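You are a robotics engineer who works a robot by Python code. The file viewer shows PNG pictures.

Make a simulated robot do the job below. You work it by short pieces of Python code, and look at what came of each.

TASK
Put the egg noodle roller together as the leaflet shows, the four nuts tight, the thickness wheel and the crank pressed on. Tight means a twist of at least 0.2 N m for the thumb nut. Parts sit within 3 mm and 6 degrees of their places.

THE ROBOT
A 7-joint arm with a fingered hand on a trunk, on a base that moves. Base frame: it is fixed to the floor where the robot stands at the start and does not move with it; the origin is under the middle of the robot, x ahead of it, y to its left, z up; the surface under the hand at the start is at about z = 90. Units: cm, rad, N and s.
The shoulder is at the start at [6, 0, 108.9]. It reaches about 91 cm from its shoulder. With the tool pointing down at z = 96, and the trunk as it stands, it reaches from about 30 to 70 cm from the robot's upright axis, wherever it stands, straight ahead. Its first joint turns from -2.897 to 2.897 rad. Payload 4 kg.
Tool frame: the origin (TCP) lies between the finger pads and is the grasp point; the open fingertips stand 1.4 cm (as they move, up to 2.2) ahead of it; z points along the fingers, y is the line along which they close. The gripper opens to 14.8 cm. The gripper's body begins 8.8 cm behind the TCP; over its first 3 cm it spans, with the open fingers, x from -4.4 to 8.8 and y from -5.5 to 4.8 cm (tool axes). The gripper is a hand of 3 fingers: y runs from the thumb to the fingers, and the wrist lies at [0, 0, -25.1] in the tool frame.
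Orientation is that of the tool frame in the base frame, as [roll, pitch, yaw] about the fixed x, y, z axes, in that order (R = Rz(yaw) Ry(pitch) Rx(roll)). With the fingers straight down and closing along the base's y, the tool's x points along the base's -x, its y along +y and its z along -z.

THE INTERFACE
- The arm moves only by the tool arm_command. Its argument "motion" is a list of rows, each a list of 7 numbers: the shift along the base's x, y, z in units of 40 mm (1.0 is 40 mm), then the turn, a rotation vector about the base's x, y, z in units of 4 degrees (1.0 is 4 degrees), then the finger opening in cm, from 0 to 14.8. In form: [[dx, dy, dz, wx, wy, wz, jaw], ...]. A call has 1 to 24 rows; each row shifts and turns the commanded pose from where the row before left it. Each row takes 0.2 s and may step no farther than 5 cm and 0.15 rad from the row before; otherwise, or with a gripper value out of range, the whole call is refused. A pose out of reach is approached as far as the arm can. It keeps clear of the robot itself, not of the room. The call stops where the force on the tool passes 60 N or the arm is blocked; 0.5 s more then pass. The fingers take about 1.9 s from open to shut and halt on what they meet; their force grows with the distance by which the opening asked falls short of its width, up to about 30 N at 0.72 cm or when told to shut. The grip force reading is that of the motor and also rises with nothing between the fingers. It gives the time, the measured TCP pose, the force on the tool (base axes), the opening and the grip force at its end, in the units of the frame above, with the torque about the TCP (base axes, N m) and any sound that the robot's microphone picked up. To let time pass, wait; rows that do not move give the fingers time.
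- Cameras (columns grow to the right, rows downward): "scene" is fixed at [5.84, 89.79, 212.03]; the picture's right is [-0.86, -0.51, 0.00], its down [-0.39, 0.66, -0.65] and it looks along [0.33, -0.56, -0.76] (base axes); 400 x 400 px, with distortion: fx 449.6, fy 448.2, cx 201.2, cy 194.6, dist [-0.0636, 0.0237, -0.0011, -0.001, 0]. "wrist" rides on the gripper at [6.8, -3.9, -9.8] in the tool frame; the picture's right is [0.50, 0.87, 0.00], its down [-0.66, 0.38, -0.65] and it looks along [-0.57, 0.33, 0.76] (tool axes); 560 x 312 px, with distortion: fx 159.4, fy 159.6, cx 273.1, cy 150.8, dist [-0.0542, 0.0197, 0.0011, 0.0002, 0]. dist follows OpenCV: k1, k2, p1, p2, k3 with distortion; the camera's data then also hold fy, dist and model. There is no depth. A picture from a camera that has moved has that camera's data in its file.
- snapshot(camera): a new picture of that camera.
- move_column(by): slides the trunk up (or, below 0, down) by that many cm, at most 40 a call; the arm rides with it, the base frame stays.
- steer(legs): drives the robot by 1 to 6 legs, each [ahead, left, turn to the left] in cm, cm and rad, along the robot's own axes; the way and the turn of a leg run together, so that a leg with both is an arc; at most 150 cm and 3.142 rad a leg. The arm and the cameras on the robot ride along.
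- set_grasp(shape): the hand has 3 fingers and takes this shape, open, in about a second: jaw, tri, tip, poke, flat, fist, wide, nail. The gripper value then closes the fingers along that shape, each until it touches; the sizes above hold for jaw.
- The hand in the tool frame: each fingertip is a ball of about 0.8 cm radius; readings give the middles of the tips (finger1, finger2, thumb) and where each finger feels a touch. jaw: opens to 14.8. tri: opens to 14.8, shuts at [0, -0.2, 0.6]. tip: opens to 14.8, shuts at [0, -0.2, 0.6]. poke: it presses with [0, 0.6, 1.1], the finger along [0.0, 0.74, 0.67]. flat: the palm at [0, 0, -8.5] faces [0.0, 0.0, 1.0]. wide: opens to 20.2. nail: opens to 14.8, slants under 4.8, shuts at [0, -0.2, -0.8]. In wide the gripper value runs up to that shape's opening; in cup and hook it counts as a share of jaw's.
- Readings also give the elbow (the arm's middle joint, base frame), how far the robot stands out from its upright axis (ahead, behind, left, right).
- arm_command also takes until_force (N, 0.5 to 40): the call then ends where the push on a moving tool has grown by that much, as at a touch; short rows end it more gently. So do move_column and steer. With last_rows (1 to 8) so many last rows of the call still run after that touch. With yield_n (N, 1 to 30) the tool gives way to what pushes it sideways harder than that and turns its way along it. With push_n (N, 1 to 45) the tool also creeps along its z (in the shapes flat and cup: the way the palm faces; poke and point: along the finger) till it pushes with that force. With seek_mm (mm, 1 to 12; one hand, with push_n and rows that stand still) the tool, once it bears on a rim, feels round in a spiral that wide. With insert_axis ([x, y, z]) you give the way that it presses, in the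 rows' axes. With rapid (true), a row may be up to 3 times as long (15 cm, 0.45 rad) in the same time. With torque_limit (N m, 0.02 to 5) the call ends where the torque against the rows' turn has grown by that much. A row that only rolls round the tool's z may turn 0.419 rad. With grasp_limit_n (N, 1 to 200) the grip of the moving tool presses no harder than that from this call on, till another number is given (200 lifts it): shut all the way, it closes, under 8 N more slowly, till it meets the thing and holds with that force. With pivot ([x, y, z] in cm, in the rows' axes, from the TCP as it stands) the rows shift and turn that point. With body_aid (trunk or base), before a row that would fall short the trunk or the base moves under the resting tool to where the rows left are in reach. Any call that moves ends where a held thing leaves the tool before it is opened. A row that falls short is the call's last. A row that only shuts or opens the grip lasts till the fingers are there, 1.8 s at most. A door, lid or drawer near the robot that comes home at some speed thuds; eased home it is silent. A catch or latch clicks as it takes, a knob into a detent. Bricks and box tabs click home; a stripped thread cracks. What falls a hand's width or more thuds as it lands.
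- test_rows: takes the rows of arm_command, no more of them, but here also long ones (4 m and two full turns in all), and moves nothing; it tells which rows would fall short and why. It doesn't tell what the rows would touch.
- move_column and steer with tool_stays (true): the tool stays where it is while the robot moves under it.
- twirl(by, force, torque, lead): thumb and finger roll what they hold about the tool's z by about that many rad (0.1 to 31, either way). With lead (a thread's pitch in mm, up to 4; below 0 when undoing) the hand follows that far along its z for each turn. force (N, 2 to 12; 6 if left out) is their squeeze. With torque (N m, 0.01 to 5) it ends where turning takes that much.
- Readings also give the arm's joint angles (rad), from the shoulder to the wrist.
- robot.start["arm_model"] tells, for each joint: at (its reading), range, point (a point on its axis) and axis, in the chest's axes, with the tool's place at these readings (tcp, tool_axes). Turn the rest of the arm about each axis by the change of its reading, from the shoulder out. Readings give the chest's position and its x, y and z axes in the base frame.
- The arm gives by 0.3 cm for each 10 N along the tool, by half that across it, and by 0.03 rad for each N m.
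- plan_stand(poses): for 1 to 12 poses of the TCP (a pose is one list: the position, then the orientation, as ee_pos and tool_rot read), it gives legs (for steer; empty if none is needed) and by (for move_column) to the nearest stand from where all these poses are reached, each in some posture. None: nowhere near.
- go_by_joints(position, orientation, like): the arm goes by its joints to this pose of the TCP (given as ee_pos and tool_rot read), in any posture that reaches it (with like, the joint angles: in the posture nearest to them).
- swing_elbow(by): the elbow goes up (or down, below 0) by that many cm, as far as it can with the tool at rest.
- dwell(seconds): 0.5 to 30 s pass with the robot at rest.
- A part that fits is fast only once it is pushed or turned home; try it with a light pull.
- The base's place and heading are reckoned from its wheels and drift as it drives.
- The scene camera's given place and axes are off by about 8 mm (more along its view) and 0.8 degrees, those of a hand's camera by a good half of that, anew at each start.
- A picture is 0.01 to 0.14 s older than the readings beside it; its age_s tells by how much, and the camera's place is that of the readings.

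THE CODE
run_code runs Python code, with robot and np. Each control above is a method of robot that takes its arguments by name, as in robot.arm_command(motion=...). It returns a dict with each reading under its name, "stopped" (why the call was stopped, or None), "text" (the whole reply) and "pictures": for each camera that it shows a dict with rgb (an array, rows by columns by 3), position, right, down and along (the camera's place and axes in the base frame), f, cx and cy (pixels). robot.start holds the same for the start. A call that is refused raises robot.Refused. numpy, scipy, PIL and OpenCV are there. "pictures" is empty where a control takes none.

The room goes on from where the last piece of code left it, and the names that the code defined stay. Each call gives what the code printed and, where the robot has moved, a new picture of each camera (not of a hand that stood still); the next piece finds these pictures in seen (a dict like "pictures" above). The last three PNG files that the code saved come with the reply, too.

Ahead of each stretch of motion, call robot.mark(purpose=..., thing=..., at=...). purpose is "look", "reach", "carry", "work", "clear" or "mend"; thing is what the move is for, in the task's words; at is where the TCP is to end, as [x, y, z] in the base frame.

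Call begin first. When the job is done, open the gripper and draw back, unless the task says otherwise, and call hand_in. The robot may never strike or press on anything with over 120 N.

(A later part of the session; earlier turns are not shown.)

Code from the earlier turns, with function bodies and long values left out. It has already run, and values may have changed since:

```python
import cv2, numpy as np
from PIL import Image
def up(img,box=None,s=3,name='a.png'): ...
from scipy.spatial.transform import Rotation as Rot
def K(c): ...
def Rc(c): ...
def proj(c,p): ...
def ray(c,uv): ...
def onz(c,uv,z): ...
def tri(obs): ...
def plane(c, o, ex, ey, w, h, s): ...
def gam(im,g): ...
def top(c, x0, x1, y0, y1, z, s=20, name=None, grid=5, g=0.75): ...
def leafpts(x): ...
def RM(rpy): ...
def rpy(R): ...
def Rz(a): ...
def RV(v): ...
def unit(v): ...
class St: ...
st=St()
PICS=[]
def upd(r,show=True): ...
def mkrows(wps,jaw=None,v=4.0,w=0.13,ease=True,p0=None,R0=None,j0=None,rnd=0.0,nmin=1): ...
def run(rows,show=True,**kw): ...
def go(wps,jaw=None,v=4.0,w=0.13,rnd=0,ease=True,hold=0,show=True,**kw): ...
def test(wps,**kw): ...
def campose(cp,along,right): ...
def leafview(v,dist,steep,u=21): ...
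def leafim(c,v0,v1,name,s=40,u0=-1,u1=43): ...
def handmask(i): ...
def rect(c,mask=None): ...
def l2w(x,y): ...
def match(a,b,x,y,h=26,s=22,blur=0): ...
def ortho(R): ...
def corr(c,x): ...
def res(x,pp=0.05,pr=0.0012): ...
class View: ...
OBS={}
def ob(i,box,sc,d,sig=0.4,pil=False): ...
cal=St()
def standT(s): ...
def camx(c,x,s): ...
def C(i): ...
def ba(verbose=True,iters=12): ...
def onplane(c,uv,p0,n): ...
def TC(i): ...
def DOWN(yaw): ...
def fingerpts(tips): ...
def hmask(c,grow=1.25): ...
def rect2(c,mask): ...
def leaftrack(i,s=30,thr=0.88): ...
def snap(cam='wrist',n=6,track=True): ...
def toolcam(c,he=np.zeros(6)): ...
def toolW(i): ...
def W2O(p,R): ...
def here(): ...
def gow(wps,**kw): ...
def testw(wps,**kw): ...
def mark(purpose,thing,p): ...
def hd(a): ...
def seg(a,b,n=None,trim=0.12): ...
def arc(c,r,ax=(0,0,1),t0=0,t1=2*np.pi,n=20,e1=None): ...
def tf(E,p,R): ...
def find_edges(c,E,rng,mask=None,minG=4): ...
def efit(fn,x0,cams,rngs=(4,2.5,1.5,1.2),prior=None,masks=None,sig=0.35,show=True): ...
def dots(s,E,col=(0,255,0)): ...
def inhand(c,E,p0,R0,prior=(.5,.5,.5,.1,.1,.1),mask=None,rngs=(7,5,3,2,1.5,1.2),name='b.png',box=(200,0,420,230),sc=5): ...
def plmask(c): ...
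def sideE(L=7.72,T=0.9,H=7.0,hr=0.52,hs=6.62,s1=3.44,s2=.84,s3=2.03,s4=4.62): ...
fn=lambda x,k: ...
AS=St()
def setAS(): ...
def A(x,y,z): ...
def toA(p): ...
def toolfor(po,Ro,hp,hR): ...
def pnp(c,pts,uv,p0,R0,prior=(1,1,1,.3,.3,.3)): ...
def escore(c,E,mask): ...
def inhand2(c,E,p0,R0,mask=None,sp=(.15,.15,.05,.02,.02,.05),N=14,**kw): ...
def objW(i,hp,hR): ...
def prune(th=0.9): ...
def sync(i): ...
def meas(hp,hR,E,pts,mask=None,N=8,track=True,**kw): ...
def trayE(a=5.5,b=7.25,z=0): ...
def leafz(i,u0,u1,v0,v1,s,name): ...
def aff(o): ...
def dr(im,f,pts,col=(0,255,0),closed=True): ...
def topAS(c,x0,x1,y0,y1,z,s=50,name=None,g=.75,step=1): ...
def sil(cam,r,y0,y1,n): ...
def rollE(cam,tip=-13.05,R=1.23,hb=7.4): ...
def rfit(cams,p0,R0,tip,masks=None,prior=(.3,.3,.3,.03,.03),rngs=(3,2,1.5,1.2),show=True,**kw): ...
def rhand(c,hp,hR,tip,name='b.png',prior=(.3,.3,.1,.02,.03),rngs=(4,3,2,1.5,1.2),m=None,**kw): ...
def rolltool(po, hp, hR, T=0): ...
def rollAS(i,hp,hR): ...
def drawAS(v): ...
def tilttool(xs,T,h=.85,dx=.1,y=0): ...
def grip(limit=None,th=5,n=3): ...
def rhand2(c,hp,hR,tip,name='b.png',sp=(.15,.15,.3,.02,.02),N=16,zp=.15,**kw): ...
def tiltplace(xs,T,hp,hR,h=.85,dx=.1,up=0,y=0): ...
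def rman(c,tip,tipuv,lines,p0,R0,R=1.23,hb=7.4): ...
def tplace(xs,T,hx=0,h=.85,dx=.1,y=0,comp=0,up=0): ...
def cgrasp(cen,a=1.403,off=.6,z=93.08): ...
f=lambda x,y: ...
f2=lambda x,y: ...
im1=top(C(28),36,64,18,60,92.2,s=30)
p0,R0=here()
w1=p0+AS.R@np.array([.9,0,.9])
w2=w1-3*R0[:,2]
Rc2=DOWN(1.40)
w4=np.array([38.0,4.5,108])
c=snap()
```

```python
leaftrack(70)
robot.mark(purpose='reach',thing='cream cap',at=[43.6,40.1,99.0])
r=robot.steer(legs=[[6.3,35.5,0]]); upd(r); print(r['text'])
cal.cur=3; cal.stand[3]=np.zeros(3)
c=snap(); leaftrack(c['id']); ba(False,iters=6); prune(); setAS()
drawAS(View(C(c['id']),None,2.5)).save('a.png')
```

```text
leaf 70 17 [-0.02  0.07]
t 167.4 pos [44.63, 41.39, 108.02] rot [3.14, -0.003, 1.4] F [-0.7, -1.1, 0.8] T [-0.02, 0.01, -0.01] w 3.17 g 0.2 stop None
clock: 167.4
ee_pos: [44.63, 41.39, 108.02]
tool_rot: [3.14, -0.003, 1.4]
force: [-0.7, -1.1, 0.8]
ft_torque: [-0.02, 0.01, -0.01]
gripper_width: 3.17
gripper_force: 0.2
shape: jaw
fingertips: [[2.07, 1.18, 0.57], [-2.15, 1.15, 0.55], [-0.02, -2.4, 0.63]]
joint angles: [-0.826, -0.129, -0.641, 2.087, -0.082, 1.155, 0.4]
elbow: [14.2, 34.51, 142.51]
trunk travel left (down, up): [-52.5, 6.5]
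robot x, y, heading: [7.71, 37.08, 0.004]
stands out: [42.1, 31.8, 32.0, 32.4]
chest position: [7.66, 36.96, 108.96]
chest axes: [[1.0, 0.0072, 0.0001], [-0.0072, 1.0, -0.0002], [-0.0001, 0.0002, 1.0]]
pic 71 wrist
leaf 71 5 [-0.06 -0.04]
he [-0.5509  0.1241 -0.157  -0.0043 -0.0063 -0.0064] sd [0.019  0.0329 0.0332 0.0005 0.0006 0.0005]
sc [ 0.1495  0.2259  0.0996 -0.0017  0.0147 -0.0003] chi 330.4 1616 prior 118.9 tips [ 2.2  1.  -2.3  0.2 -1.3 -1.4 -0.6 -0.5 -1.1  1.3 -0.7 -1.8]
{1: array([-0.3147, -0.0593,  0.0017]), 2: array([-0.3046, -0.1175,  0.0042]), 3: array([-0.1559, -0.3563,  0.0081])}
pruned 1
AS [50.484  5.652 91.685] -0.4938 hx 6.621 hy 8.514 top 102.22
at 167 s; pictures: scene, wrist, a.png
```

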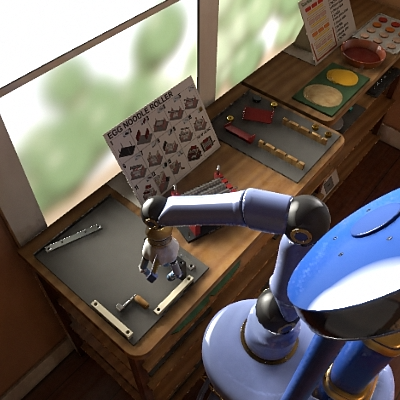

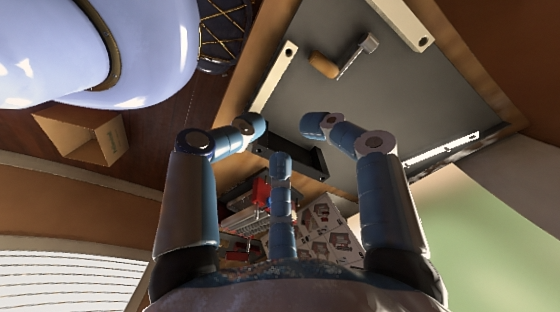

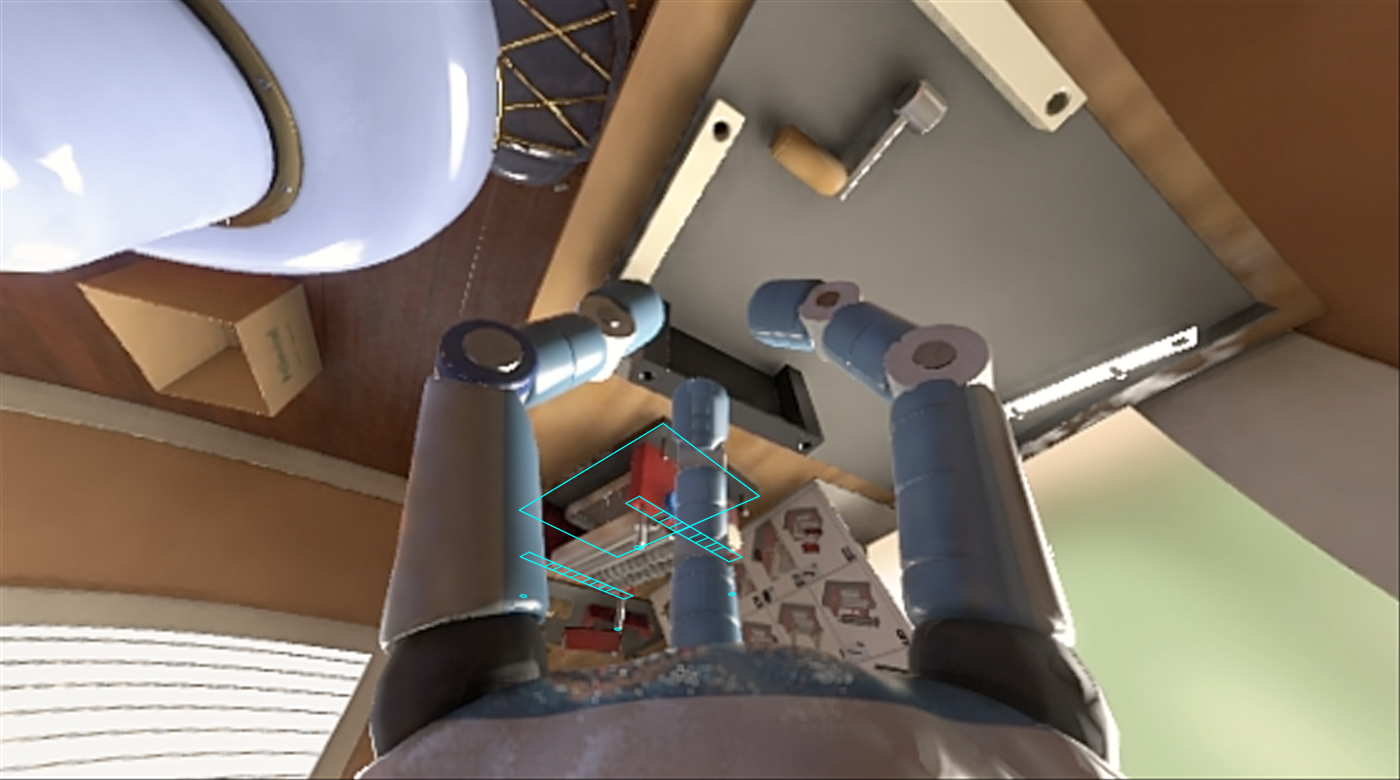

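```python
box=(230,0,490,200)
v=View(C(71),box,5.4)
for k in('cap1b','t1l','t1r','gb','cap2r','t2b'): v.circ(cal.X[k],.5)
v.save('a.png')
top(C(71),38,64,26,58,92.25,s=35,name='b.png',grid=2);
```

```text
at 167 s; pictures: a.png, b.png
```

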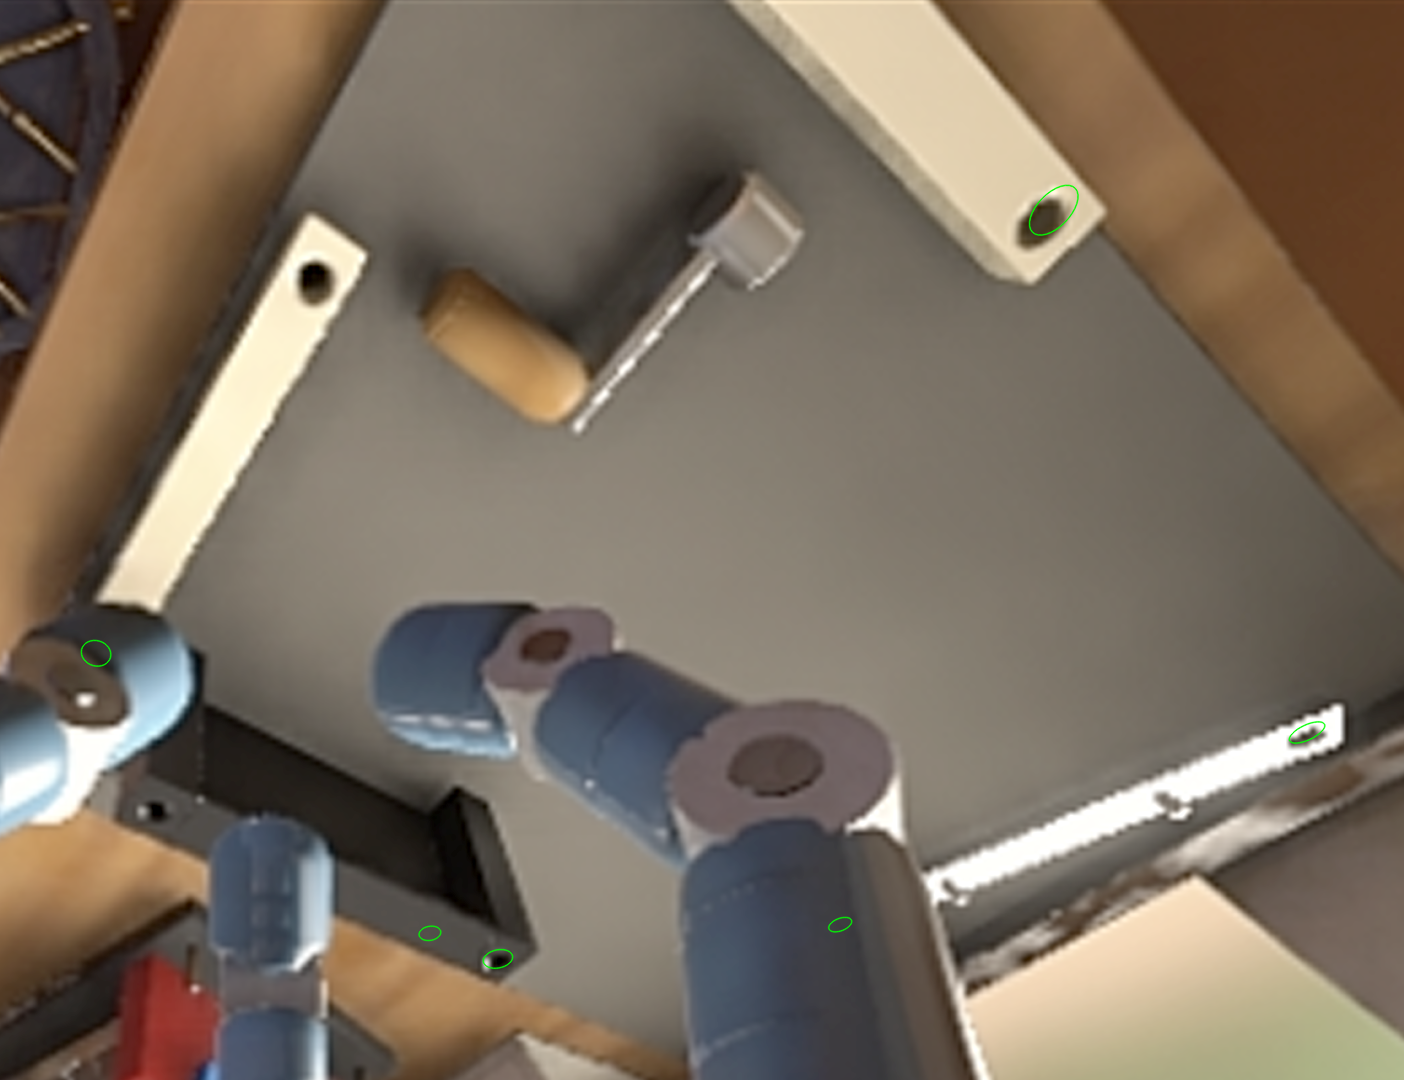

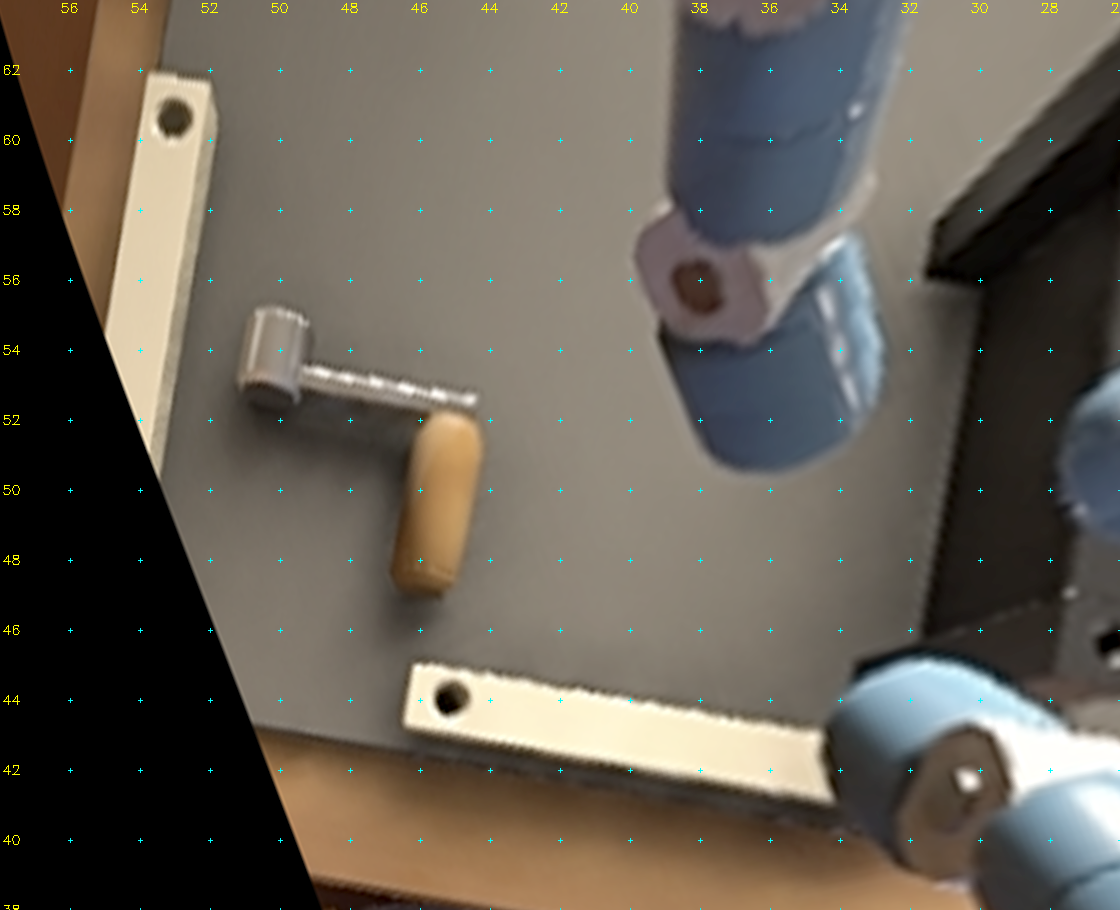

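```python
ob(71,box,5.4,dict(cap1b=(1047,218),t1l=(1306,734),gb=(497,959),cap2l=(316,281),gn=(151,811)))
ob(69,(30,190),7,dict(cap2l=(896,832),gn=(1060,504)))
for k in('cap2l','gn'):
    cal.X[k]=tri([(C(i),o[0]) for i,o in OBS[k].items()])[0]
ba(False,iters=8); prune(); setAS()
print({k:cal.X[k].round(2) for k in('cap2l','cap2r','gn','gb','cap1b')})
print(np.linalg.norm(cal.X['cap2l']-cal.X['cap2r']),np.linalg.norm(cal.X['gn']-cal.X['gb']))
```

```text
he [-0.5504  0.122  -0.1552 -0.0044 -0.0063 -0.0064] sd [0.0189 0.0329 0.0332 0.0005 0.0006 0.0005]
sc [ 0.1508  0.2287  0.1225 -0.0017  0.0147 -0.0003] chi 319.0 1628 prior 117.5 tips [ 2.2  1.  -2.3  0.2 -1.3 -1.4 -0.6 -0.5 -1.1  1.3 -0.7 -1.8]
{1: array([-0.3138, -0.059 ,  0.0017]), 2: array([-0.2993, -0.1141,  0.004 ]), 3: array([-0.2378, -0.2335,  0.0066])}
pruned 0
AS [50.486  5.652 91.682] -0.4937 hx 6.621 hy 8.514 top 102.22
{'cap2l': array([44.09, 45.25, 92.02]), 'cap2r': array([41.58, 32.41, 92.42]), 'gn': array([44.23, 31.93, 98.9 ]), 'gb': array([57.37, 29.74, 98.92]), 'cap1b': array([60.56, 53.24, 92.41])}
13.091545633552698 13.32403186789366
at 167 s; pictures: none, as the robot has not moved
```

```python
sync(71)
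def capgrasp(cen,a,off,z): 
    R=DOWN(a); p=np.array(cen,float)+off*hd(a)+.62*R[:,1]; p[2]=z; return p,R
cen=(cal.X['cap2l']+cal.X['cap2r'])/2; d=cal.X['cap2l']-cal.X['cap2r']; a2=np.arctan2(d[1],d[0]); print(cen,a2)
pg,Rg=capgrasp(cen,a2,1.4,92.3)
mark('reach','cream cap',pg)
r=gow([(pg+[0,0,4.5],Rg,3.2)],v=3.5)
c=snap(); cc=C(c['id'])
def capE(h=1.55,L=7.85,W=.875,hx=6.62,rh=.5,sides=(-1,)):
    E=[seg([-L,s*W,0],[L,s*W,0]) for s in(-1,1)]+[seg([s*L,-W,0],[s*L,W,0]) for s in(-1,1)]+[arc([s*hx,0,0],rh,n=16) for s in(-1,1)]
    return np.concatenate(E)
CE=capE()
View(cc,(160,0,420,240),5).dots(tf(CE,np.r_[cen[:2],92.25],Rz(a2))).save('a.png')
```

```text
[42.83780826 38.83344971 92.22285513] 1.3779630542500112
t 168.9 pos [44.43, 40.2, 96.93] rot [-3.14, 0.002, 1.371] F [0.6, -0.7, 0.4] T [-0.01, -0.01, 0.01] w 3.17 g 0.0 stop None
   | joints allow a turn about the tool's z of: [2.793, -3.142]
pic 72 wrist
at 169 s; pictures: scene, wrist, a.png
```

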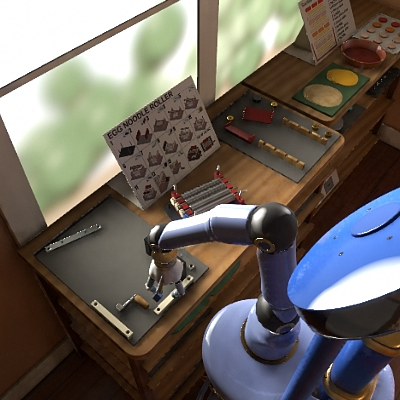

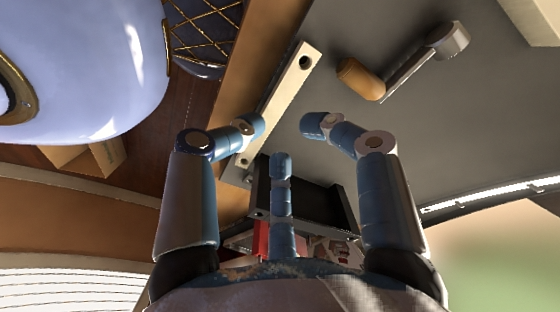

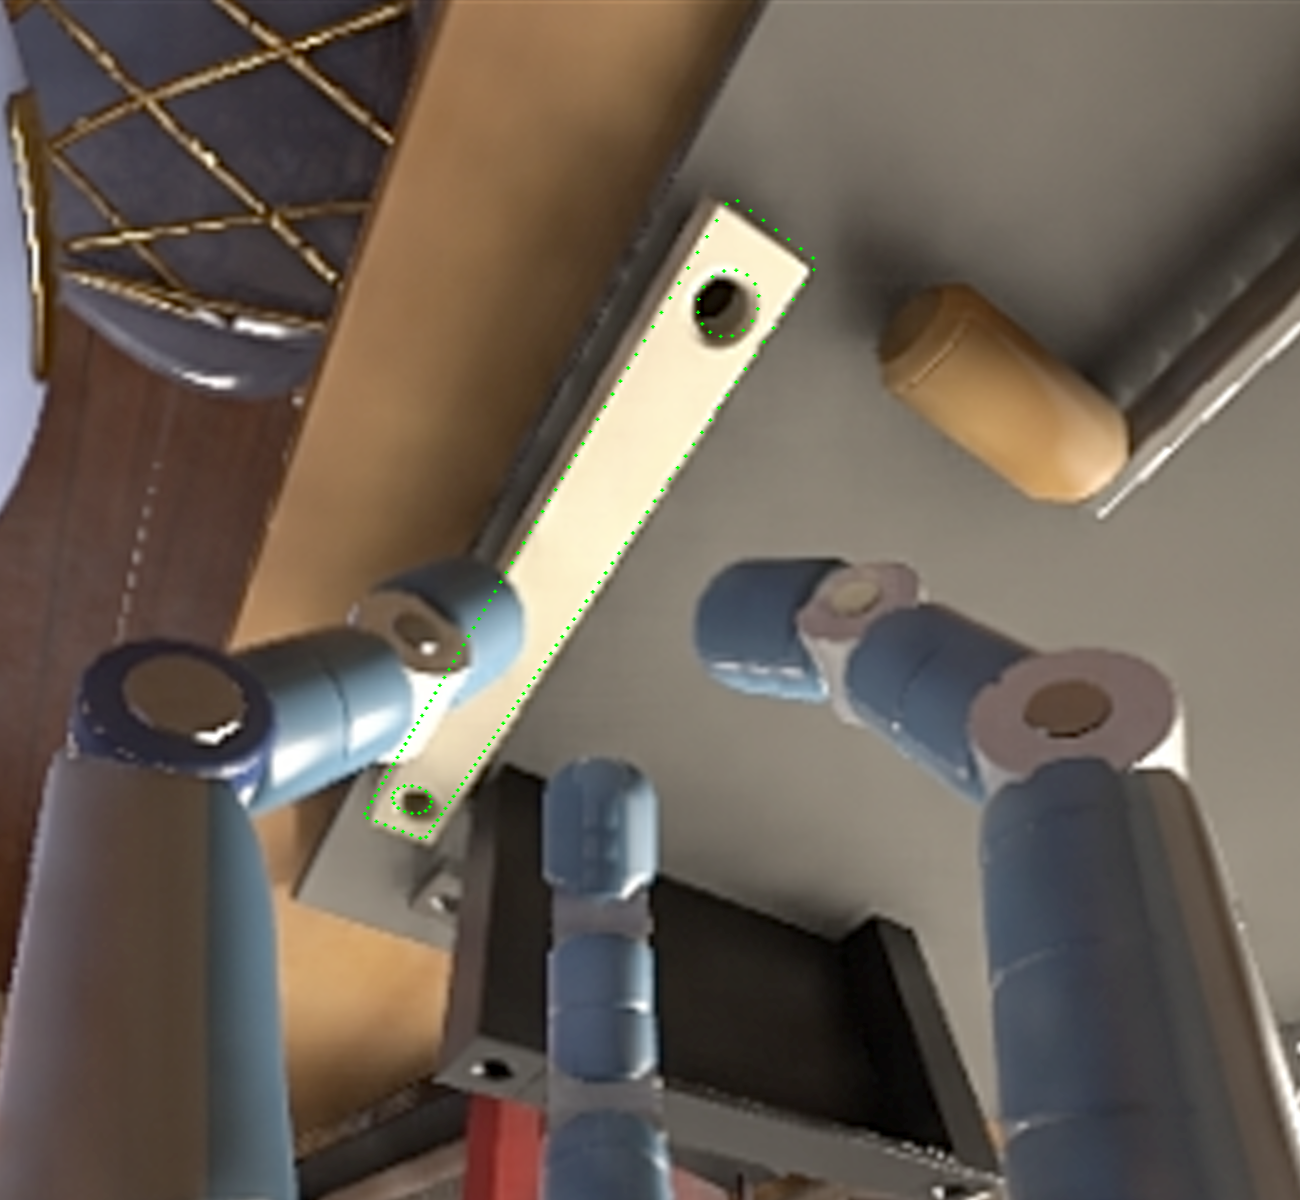

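```python
ob(72,(160,0),5,dict(cap2l=(725,311),cap2r=(416,802),gn=(490,1069)))
ba(False,iters=6)
cams=[C(71),C(72),C(69)]; ms=[hmask(PICS[71]),hmask(PICS[72]),None]
fn=lambda x,k:tf(capE(L=x[4],W=x[5],rh=x[6]),x[:3],Rz(x[3]))
x=efit(fn,[42.8,38.7,92.2,1.39,7.85,.875,.5],cams,masks=ms,prior=(.3,.3,.3,.03,.2,.1,.1),rngs=(3,2,1.5,1.2))
View(C(72),(160,0,420,240),5).dots(fn(x,0)).save('a.png'); xc=x
print({k:cal.X[k].round(2) for k in('cap2l','cap2r','gn','gb','cap1b')})
print(onz(C(72),[[160+505/5,762/5],[160+877/5,917/5]],90.65))
```

```text
he [-0.5505  0.1214 -0.155  -0.0044 -0.0063 -0.0064] sd [0.0189 0.0329 0.0332 0.0005 0.0006 0.0005]
sc [ 0.1402  0.2415  0.1254 -0.0016  0.0148 -0.0003] chi 320.3 1634 prior 118.7 tips [ 2.2  1.  -2.3  0.2 -1.3 -1.4 -0.6 -0.5 -1.1  1.3 -0.7 -1.8]
{1: array([-0.3135, -0.0591,  0.0017]), 2: array([-0.2988, -0.1143,  0.004 ]), 3: array([-0.286 , -0.2036,  0.0064])}
fit [42.8202 38.7436 92.2091  1.3949  7.8274  0.9097  0.4697] sd [0.005 0.011 0.022 0.001 0.012 0.003 0.007] n 418 med px 0.13
{'cap2l': array([44.08, 45.25, 92.09]), 'cap2r': array([41.62, 32.44, 92.37]), 'gn': array([44.27, 31.88, 98.8 ]), 'gb': array([57.37, 29.74, 98.92]), 'cap1b': array([60.56, 53.25, 92.4 ])}
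[[43.71140901 33.01673696 90.65      ]
 [57.19055755 30.5360598  90.65      ]]
at 169 s; pictures: a.png
```

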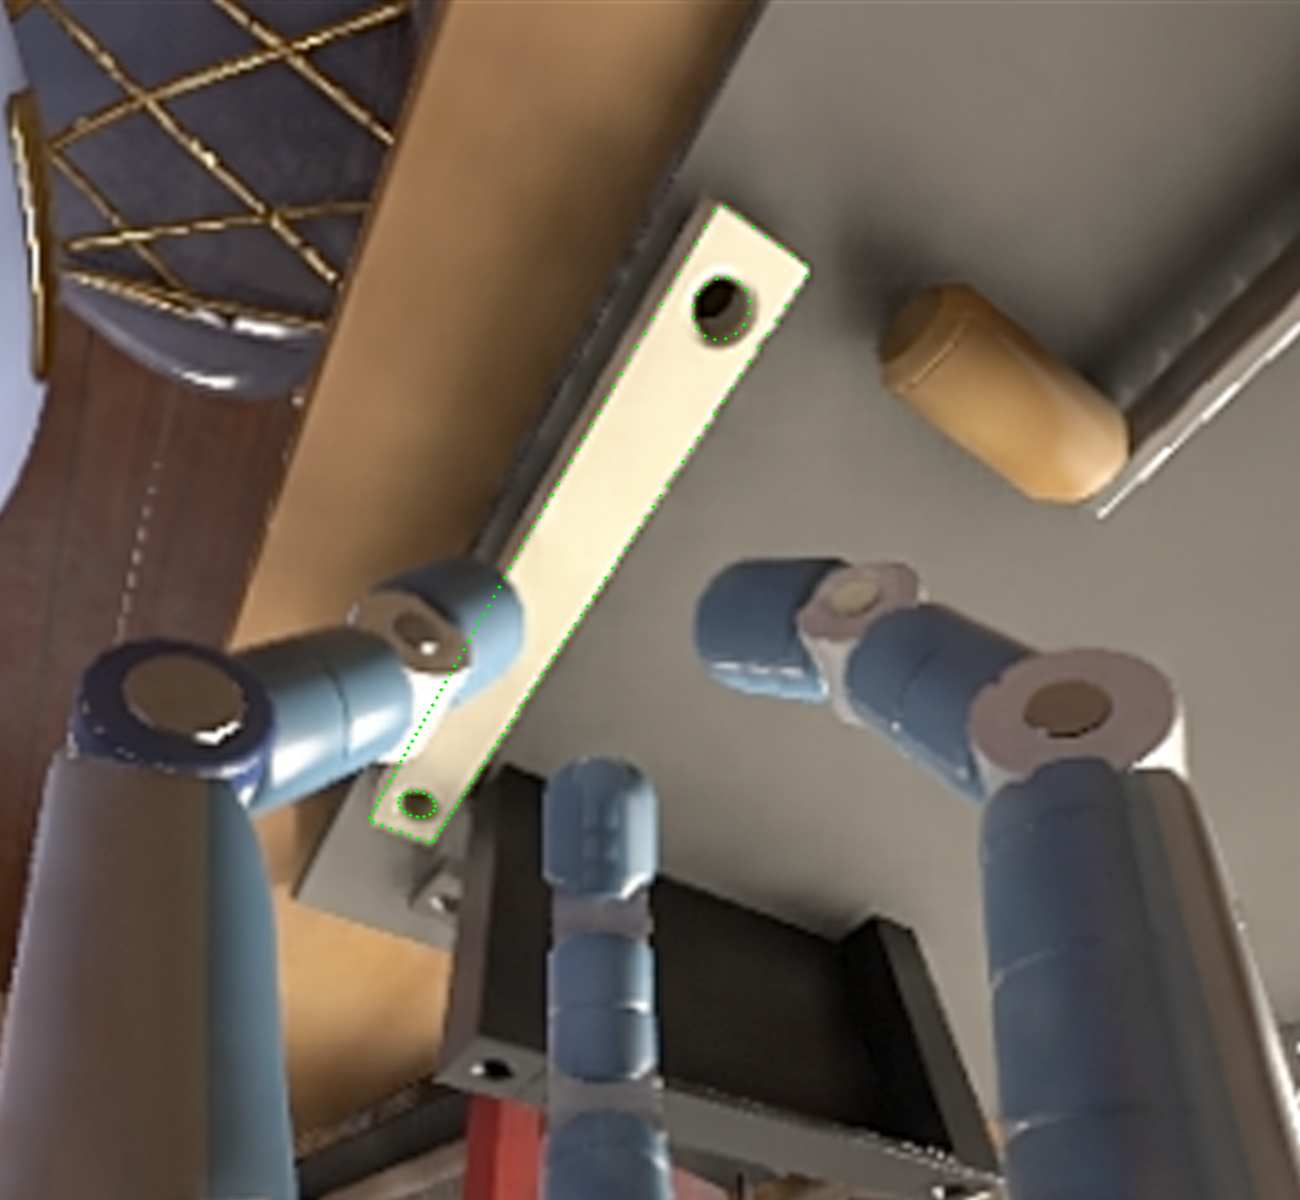

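```python
for i in (11,12,13,14,15,16,18,20,21,24,25,26,27,29,30): print(i,PICS[i]['tips'])
```

```text
11 [[2.74, 1.57, 0.58], [-2.73, 1.62, 0.49], [-0.07, -3.14, 0.6]]
12 [[2.22, 1.2, 0.59], [-1.59, 1.05, 0.73], [0.03, -2.07, 0.63]]
13 [[1.04, 0.76, 0.1], [-0.03, 0.73, 0.28], [0.01, -2.01, 0.49]]
14 [[0.87, 0.67, 0.12], [-0.08, 0.68, 0.4], [0.01, -2.01, 0.49]]
15 [[0.65, 0.81, -0.02], [-0.33, 0.6, 0.51], [0.0, -2.07, 0.48]]
16 [[0.65, 0.81, -0.02], [-0.44, 0.66, 0.52], [0.0, -2.07, 0.48]]
18 [[0.51, 0.66, -0.03], [-0.52, 0.51, 0.63], [-0.04, -2.18, 0.65]]
20 [[0.62, 0.64, -0.14], [-0.52, 0.51, 0.63], [-0.04, -2.18, 0.65]]
21 [[0.62, 0.64, -0.14], [-0.5, 0.59, 0.61], [-0.04, -2.18, 0.65]]
24 [[1.01, 0.6, 0.28], [-0.2, 0.56, 0.38], [-0.04, -2.21, 0.6]]
25 [[1.01, 0.6, 0.28], [-0.2, 0.56, 0.38], [-0.04, -2.21, 0.6]]
26 [[1.01, 0.6, 0.28], [-0.2, 0.56, 0.38], [-0.04, -2.21, 0.6]]
27 [[0.91, 0.5, 0.23], [-0.2, 0.56, 0.38], [-0.04, -2.21, 0.6]]
29 [[5.41, 2.89, 0.58], [-5.4, 2.99, 0.58], [0.0, -5.92, 0.55]]
30 [[5.79, 3.13, 0.68], [-5.62, 3.09, 0.59], [0.04, -5.84, 0.58]]
at 169 s; pictures: none, as the robot has not moved
```

```python
CE=capE(L=7.83,W=.9,rh=.48)
sync(72)
def capgrasp(cen,a,off,z): 
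    R=DOWN(a); p=np.array(cen,float)+off*hd(a)+.66*R[:,1]; p[2]=z; return p,R
pg,Rg=capgrasp(xc[:3],xc[3],1.4,92.2)
r=gow([(pg+[0,0,2],Rg,3.9),(pg,Rg,3.9)],v=2.0,until_force=6)
r=run([[0]*6+[2.8],[0]*6+[0],[0]*6+[0]],grasp_limit_n=6); print(r['fingertips'])
if r['gripper_force']<4: r=grip(6,4)
c=snap()
pt,Rt=toolW(c['id']); hp=Rt.T@(xc[:3]-pt); hR=Rt.T@Rz(xc[3])
hp,hR=inhand2(c,CE,hp,hR,mask=hmask(c),N=6,box=(160,0,420,240)); print(hp,rpy(hR))
```

```text
t 171.1 pos [44.25, 40.33, 92.35] rot [3.135, -0.004, 1.389] F [-0.6, 0.6, -0.5] T [0.01, 0.02, 0.05] w 3.86 g 0.0 stop None
   | joints allow a turn about the tool's z of: [3.84, -3.316]
t 172.4 pos [44.23, 40.31, 92.35] rot [3.135, -0.004, 1.389] F [-0.5, 0.3, 0.6] T [-0.03, 0.01, 0.0] w 2.67 g 6.3 stop None
   | mean force: [0.16, -0.07, -0.06]
   | touch: [[1.47, 0.38, 0.42], [-1.43, 0.37, 0.36], [-0.01, -1.41, 0.46]]
   | joints allow a turn about the tool's z of: [3.84, -3.316]
[[1.35, 1.08, 0.44], [-1.36, 1.01, 0.49], [-0.01, -2.11, 0.51]]
pic 73 wrist
score 109.2 170
fit [-0.0001  0.0023  0.0064 -0.0009 -0.0008  0.0003] sd [0.006 0.014 0.037 0.014 0.005 0.002] n 128 med px 0.12
[-1.40006695 -0.44745586  0.01366451] [ 3.12869388 -0.01088806  0.01182746]
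at 172 s; pictures: scene, wrist, b.png
```

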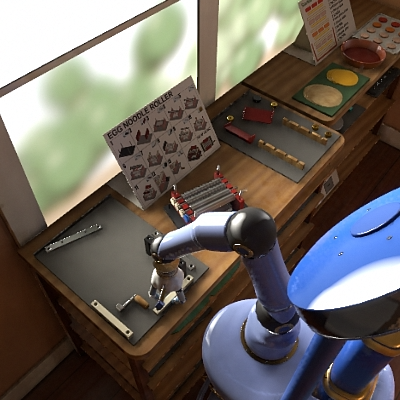

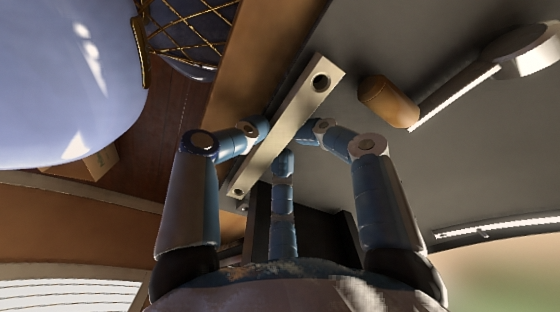

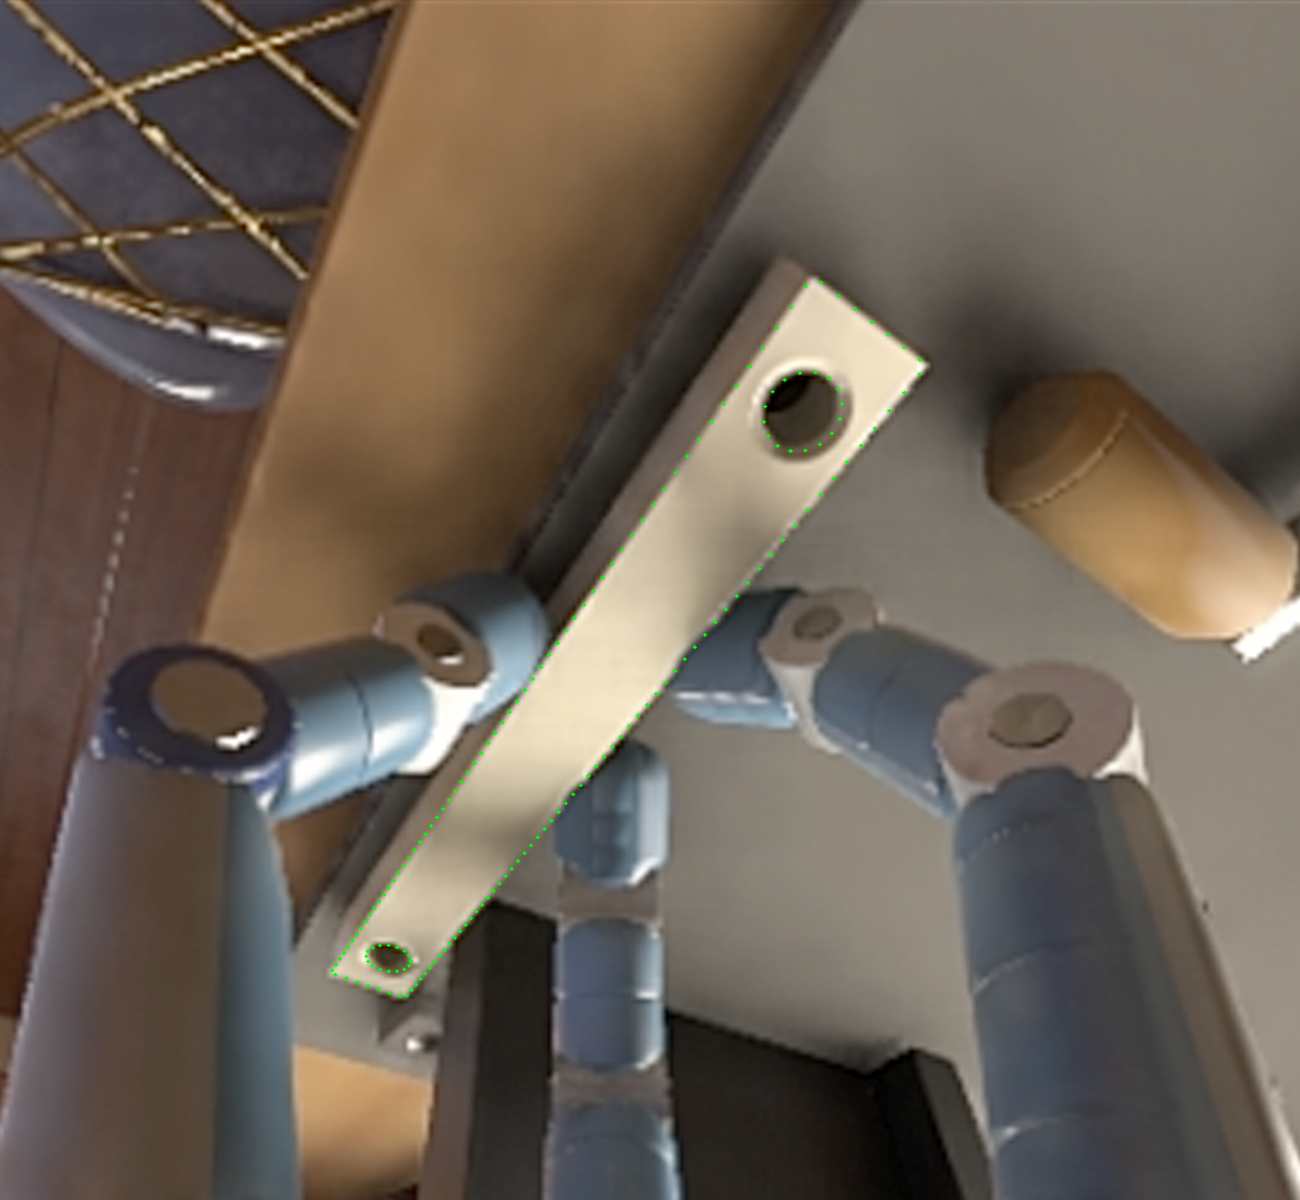

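```python
sync(73)
p0,R0=here()
mark('carry','cream cap',A(-1.4,-8.0,8.6))
r=gow([(p0+[-.3,.1,2.0],R0,0)],v=1.2,hold=1)
c=snap(); print(c['tips'])
hp,hR=inhand2(c,CE,hp,hR,mask=hmask(c),N=6,box=(160,0,420,240)); print(hp,rpy(hR))
```

```text
t 173.5 pos [43.9, 40.35, 94.29] rot [3.135, -0.004, 1.389] F [0.6, 0.7, -0.9] T [0.04, -0.01, -0.01] w 2.62 g 6.0 stop None
   | touch: [[1.36, 0.25, 0.42], [-1.51, 0.35, 0.4], [-0.01, -1.53, 0.61]]
   | joints allow a turn about the tool's z of: [3.84, -3.142]
pic 74 wrist
[[1.41, 0.88, 0.4], [-1.48, 0.84, 0.39], [-0.03, -2.0, 0.56]]
score 101.5 170
fit [-0.0001  0.0057  0.0161 -0.004  -0.0021  0.0008] sd [0.007 0.014 0.036 0.014 0.005 0.002] n 119 med px 0.1
[-1.42322189 -0.4624364   0.07373945] [3.13307367 0.00339256 0.01319755]
at 174 s; pictures: scene, wrist, b.png
```

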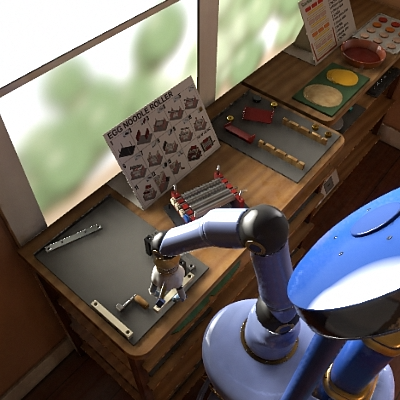

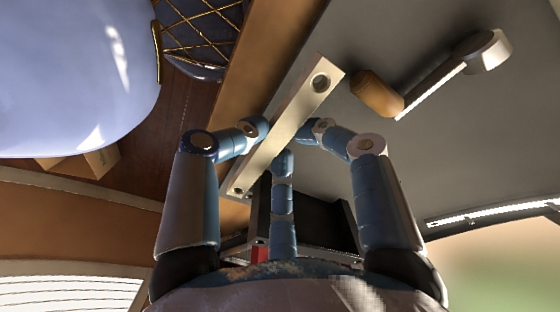

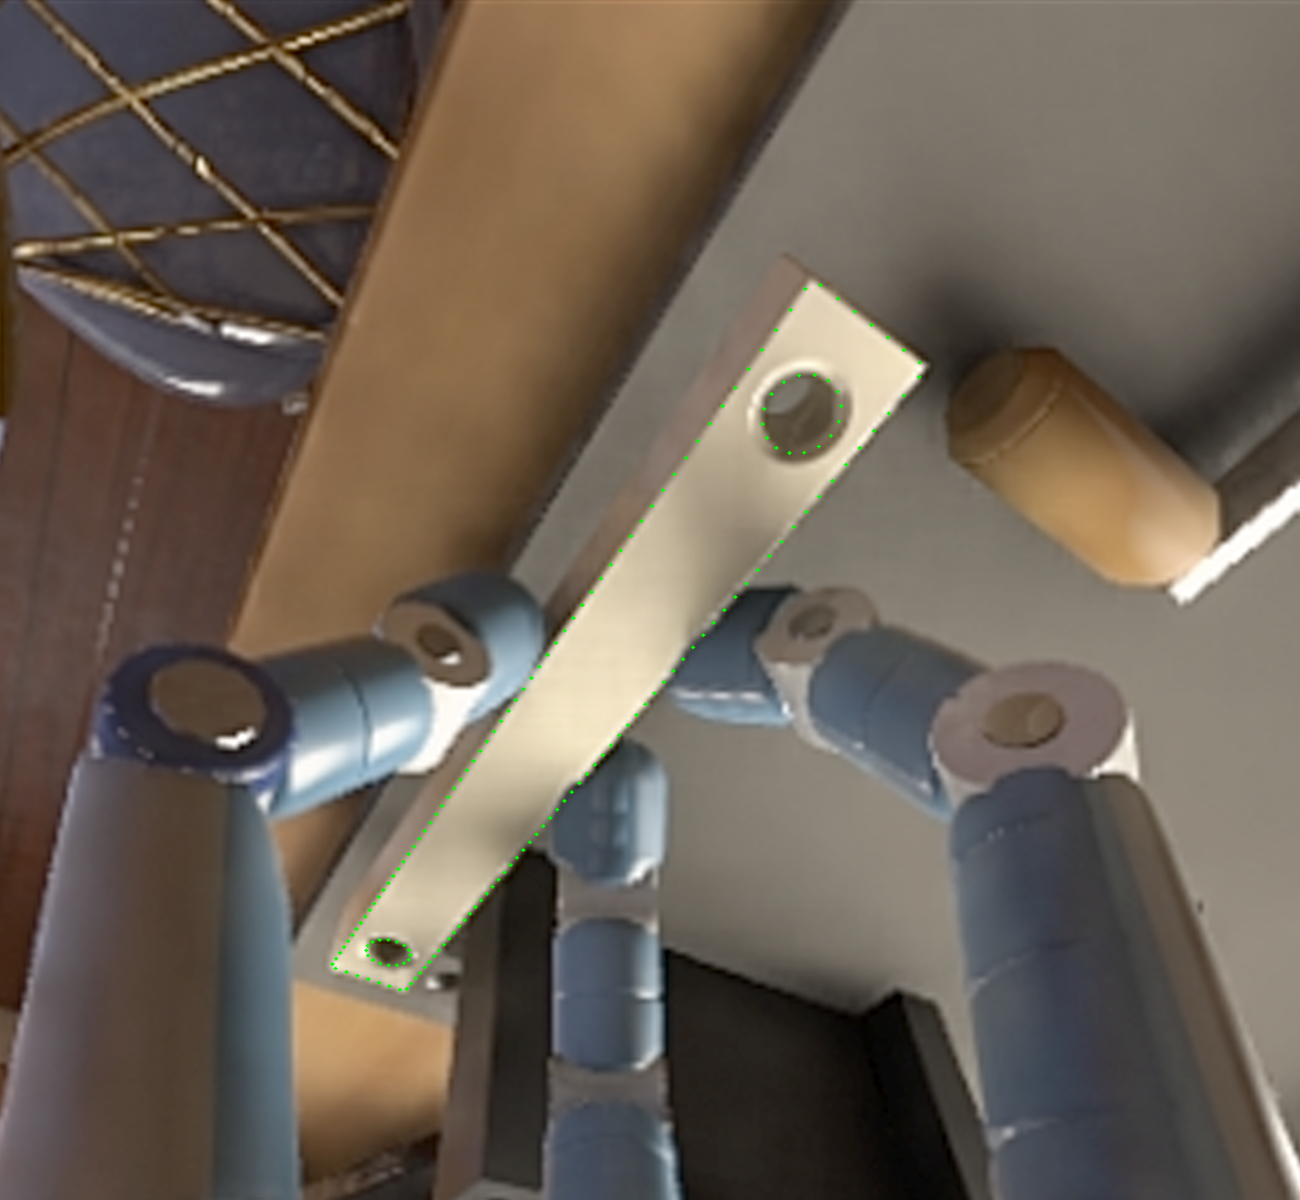

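```python
sync(74)
p0,R0=here()
Rcap=Rz(AS.a+np.pi)
p,R=toolfor(A(0,-AS.hy,13.0),Rcap,hp,hR)
Rm=RV(.15*Rot.from_matrix(R@R0.T).as_rotvec())@R0
wps=[(p0+[-.8,.3,8],R0),(p0+[-.5,-5,13],Rm),(p+[-.5,4,3],R),(p,R)]
testw(wps)
r=gow(wps,v=4.2,w=.13,rnd=2.5)
c,hp,hR=meas(hp,hR,CE,[(6.62,0,-1.55),(-6.62,0,-1.55)],mask=hmask(c),box=(160,0,420,240))
drawAS(View(C(c['id']),(160,0,420,240),5)).save('a.png')
```

```text
every row is in reach
fingertips at the last pose, as now bent (base frame): [[44.9, 1.1, 104.3], [47.5, -0.3, 104.3], [44.8, -2.1, 104.1]]
t 177.2 pos [45.59, -0.34, 104.69] rot [-3.129, 0.002, 2.649] F [0.3, 0.4, -1.2] T [0.03, 0.02, -0.01] w 2.49 g 5.7 stop None
   | touch: [[1.26, 0.41, 0.35], [-1.43, 0.29, 0.35], [-0.02, -1.4, 0.65]]
   | joints allow a turn about the tool's z of: [5.76, -0.873]
pic 75 wrist
[[1.34, 1.02, 0.42], [-1.38, 0.99, 0.4], [-0.03, -2.0, 0.56]]
leaf 75 9 [ 0.07 -0.01]
he [-0.545   0.1208 -0.1559 -0.0045 -0.0063 -0.0066] sd [0.0187 0.0329 0.0331 0.0005 0.0005 0.0005]
sc [ 0.1912  0.3116  0.0619 -0.0012  0.0144 -0.0002] chi 323.6 1652 prior 120.5 tips [ 2.1  1.  -2.3  0.2 -1.4 -1.4 -0.6 -0.5 -1.2  1.3 -0.8 -1.8]
{1: array([-0.3173, -0.0553,  0.0017]), 2: array([-0.3051, -0.1096,  0.004 ]), 3: array([-0.3519, -0.1088,  0.0061])}
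pruned 0
AS [50.485  5.66  91.671] -0.4937 hx 6.624 hy 8.515 top 102.21
score 102.6 170
fit [-0.0031  0.0264  0.0689 -0.0256 -0.0081  0.004 ] sd [0.008 0.015 0.038 0.019 0.005 0.002] n 125 med px 0.12
inhand [-1.493 -0.41   0.326] [3.023  0.0425 0.0197]
  in AS (6.62, 0, -1.55) [-6.86 -8.09 11.46]
  in AS (-6.62, 0, -1.55) [ 6.37 -8.25 10.9 ]
at 177 s; pictures: scene, wrist, b.png, a.png
```

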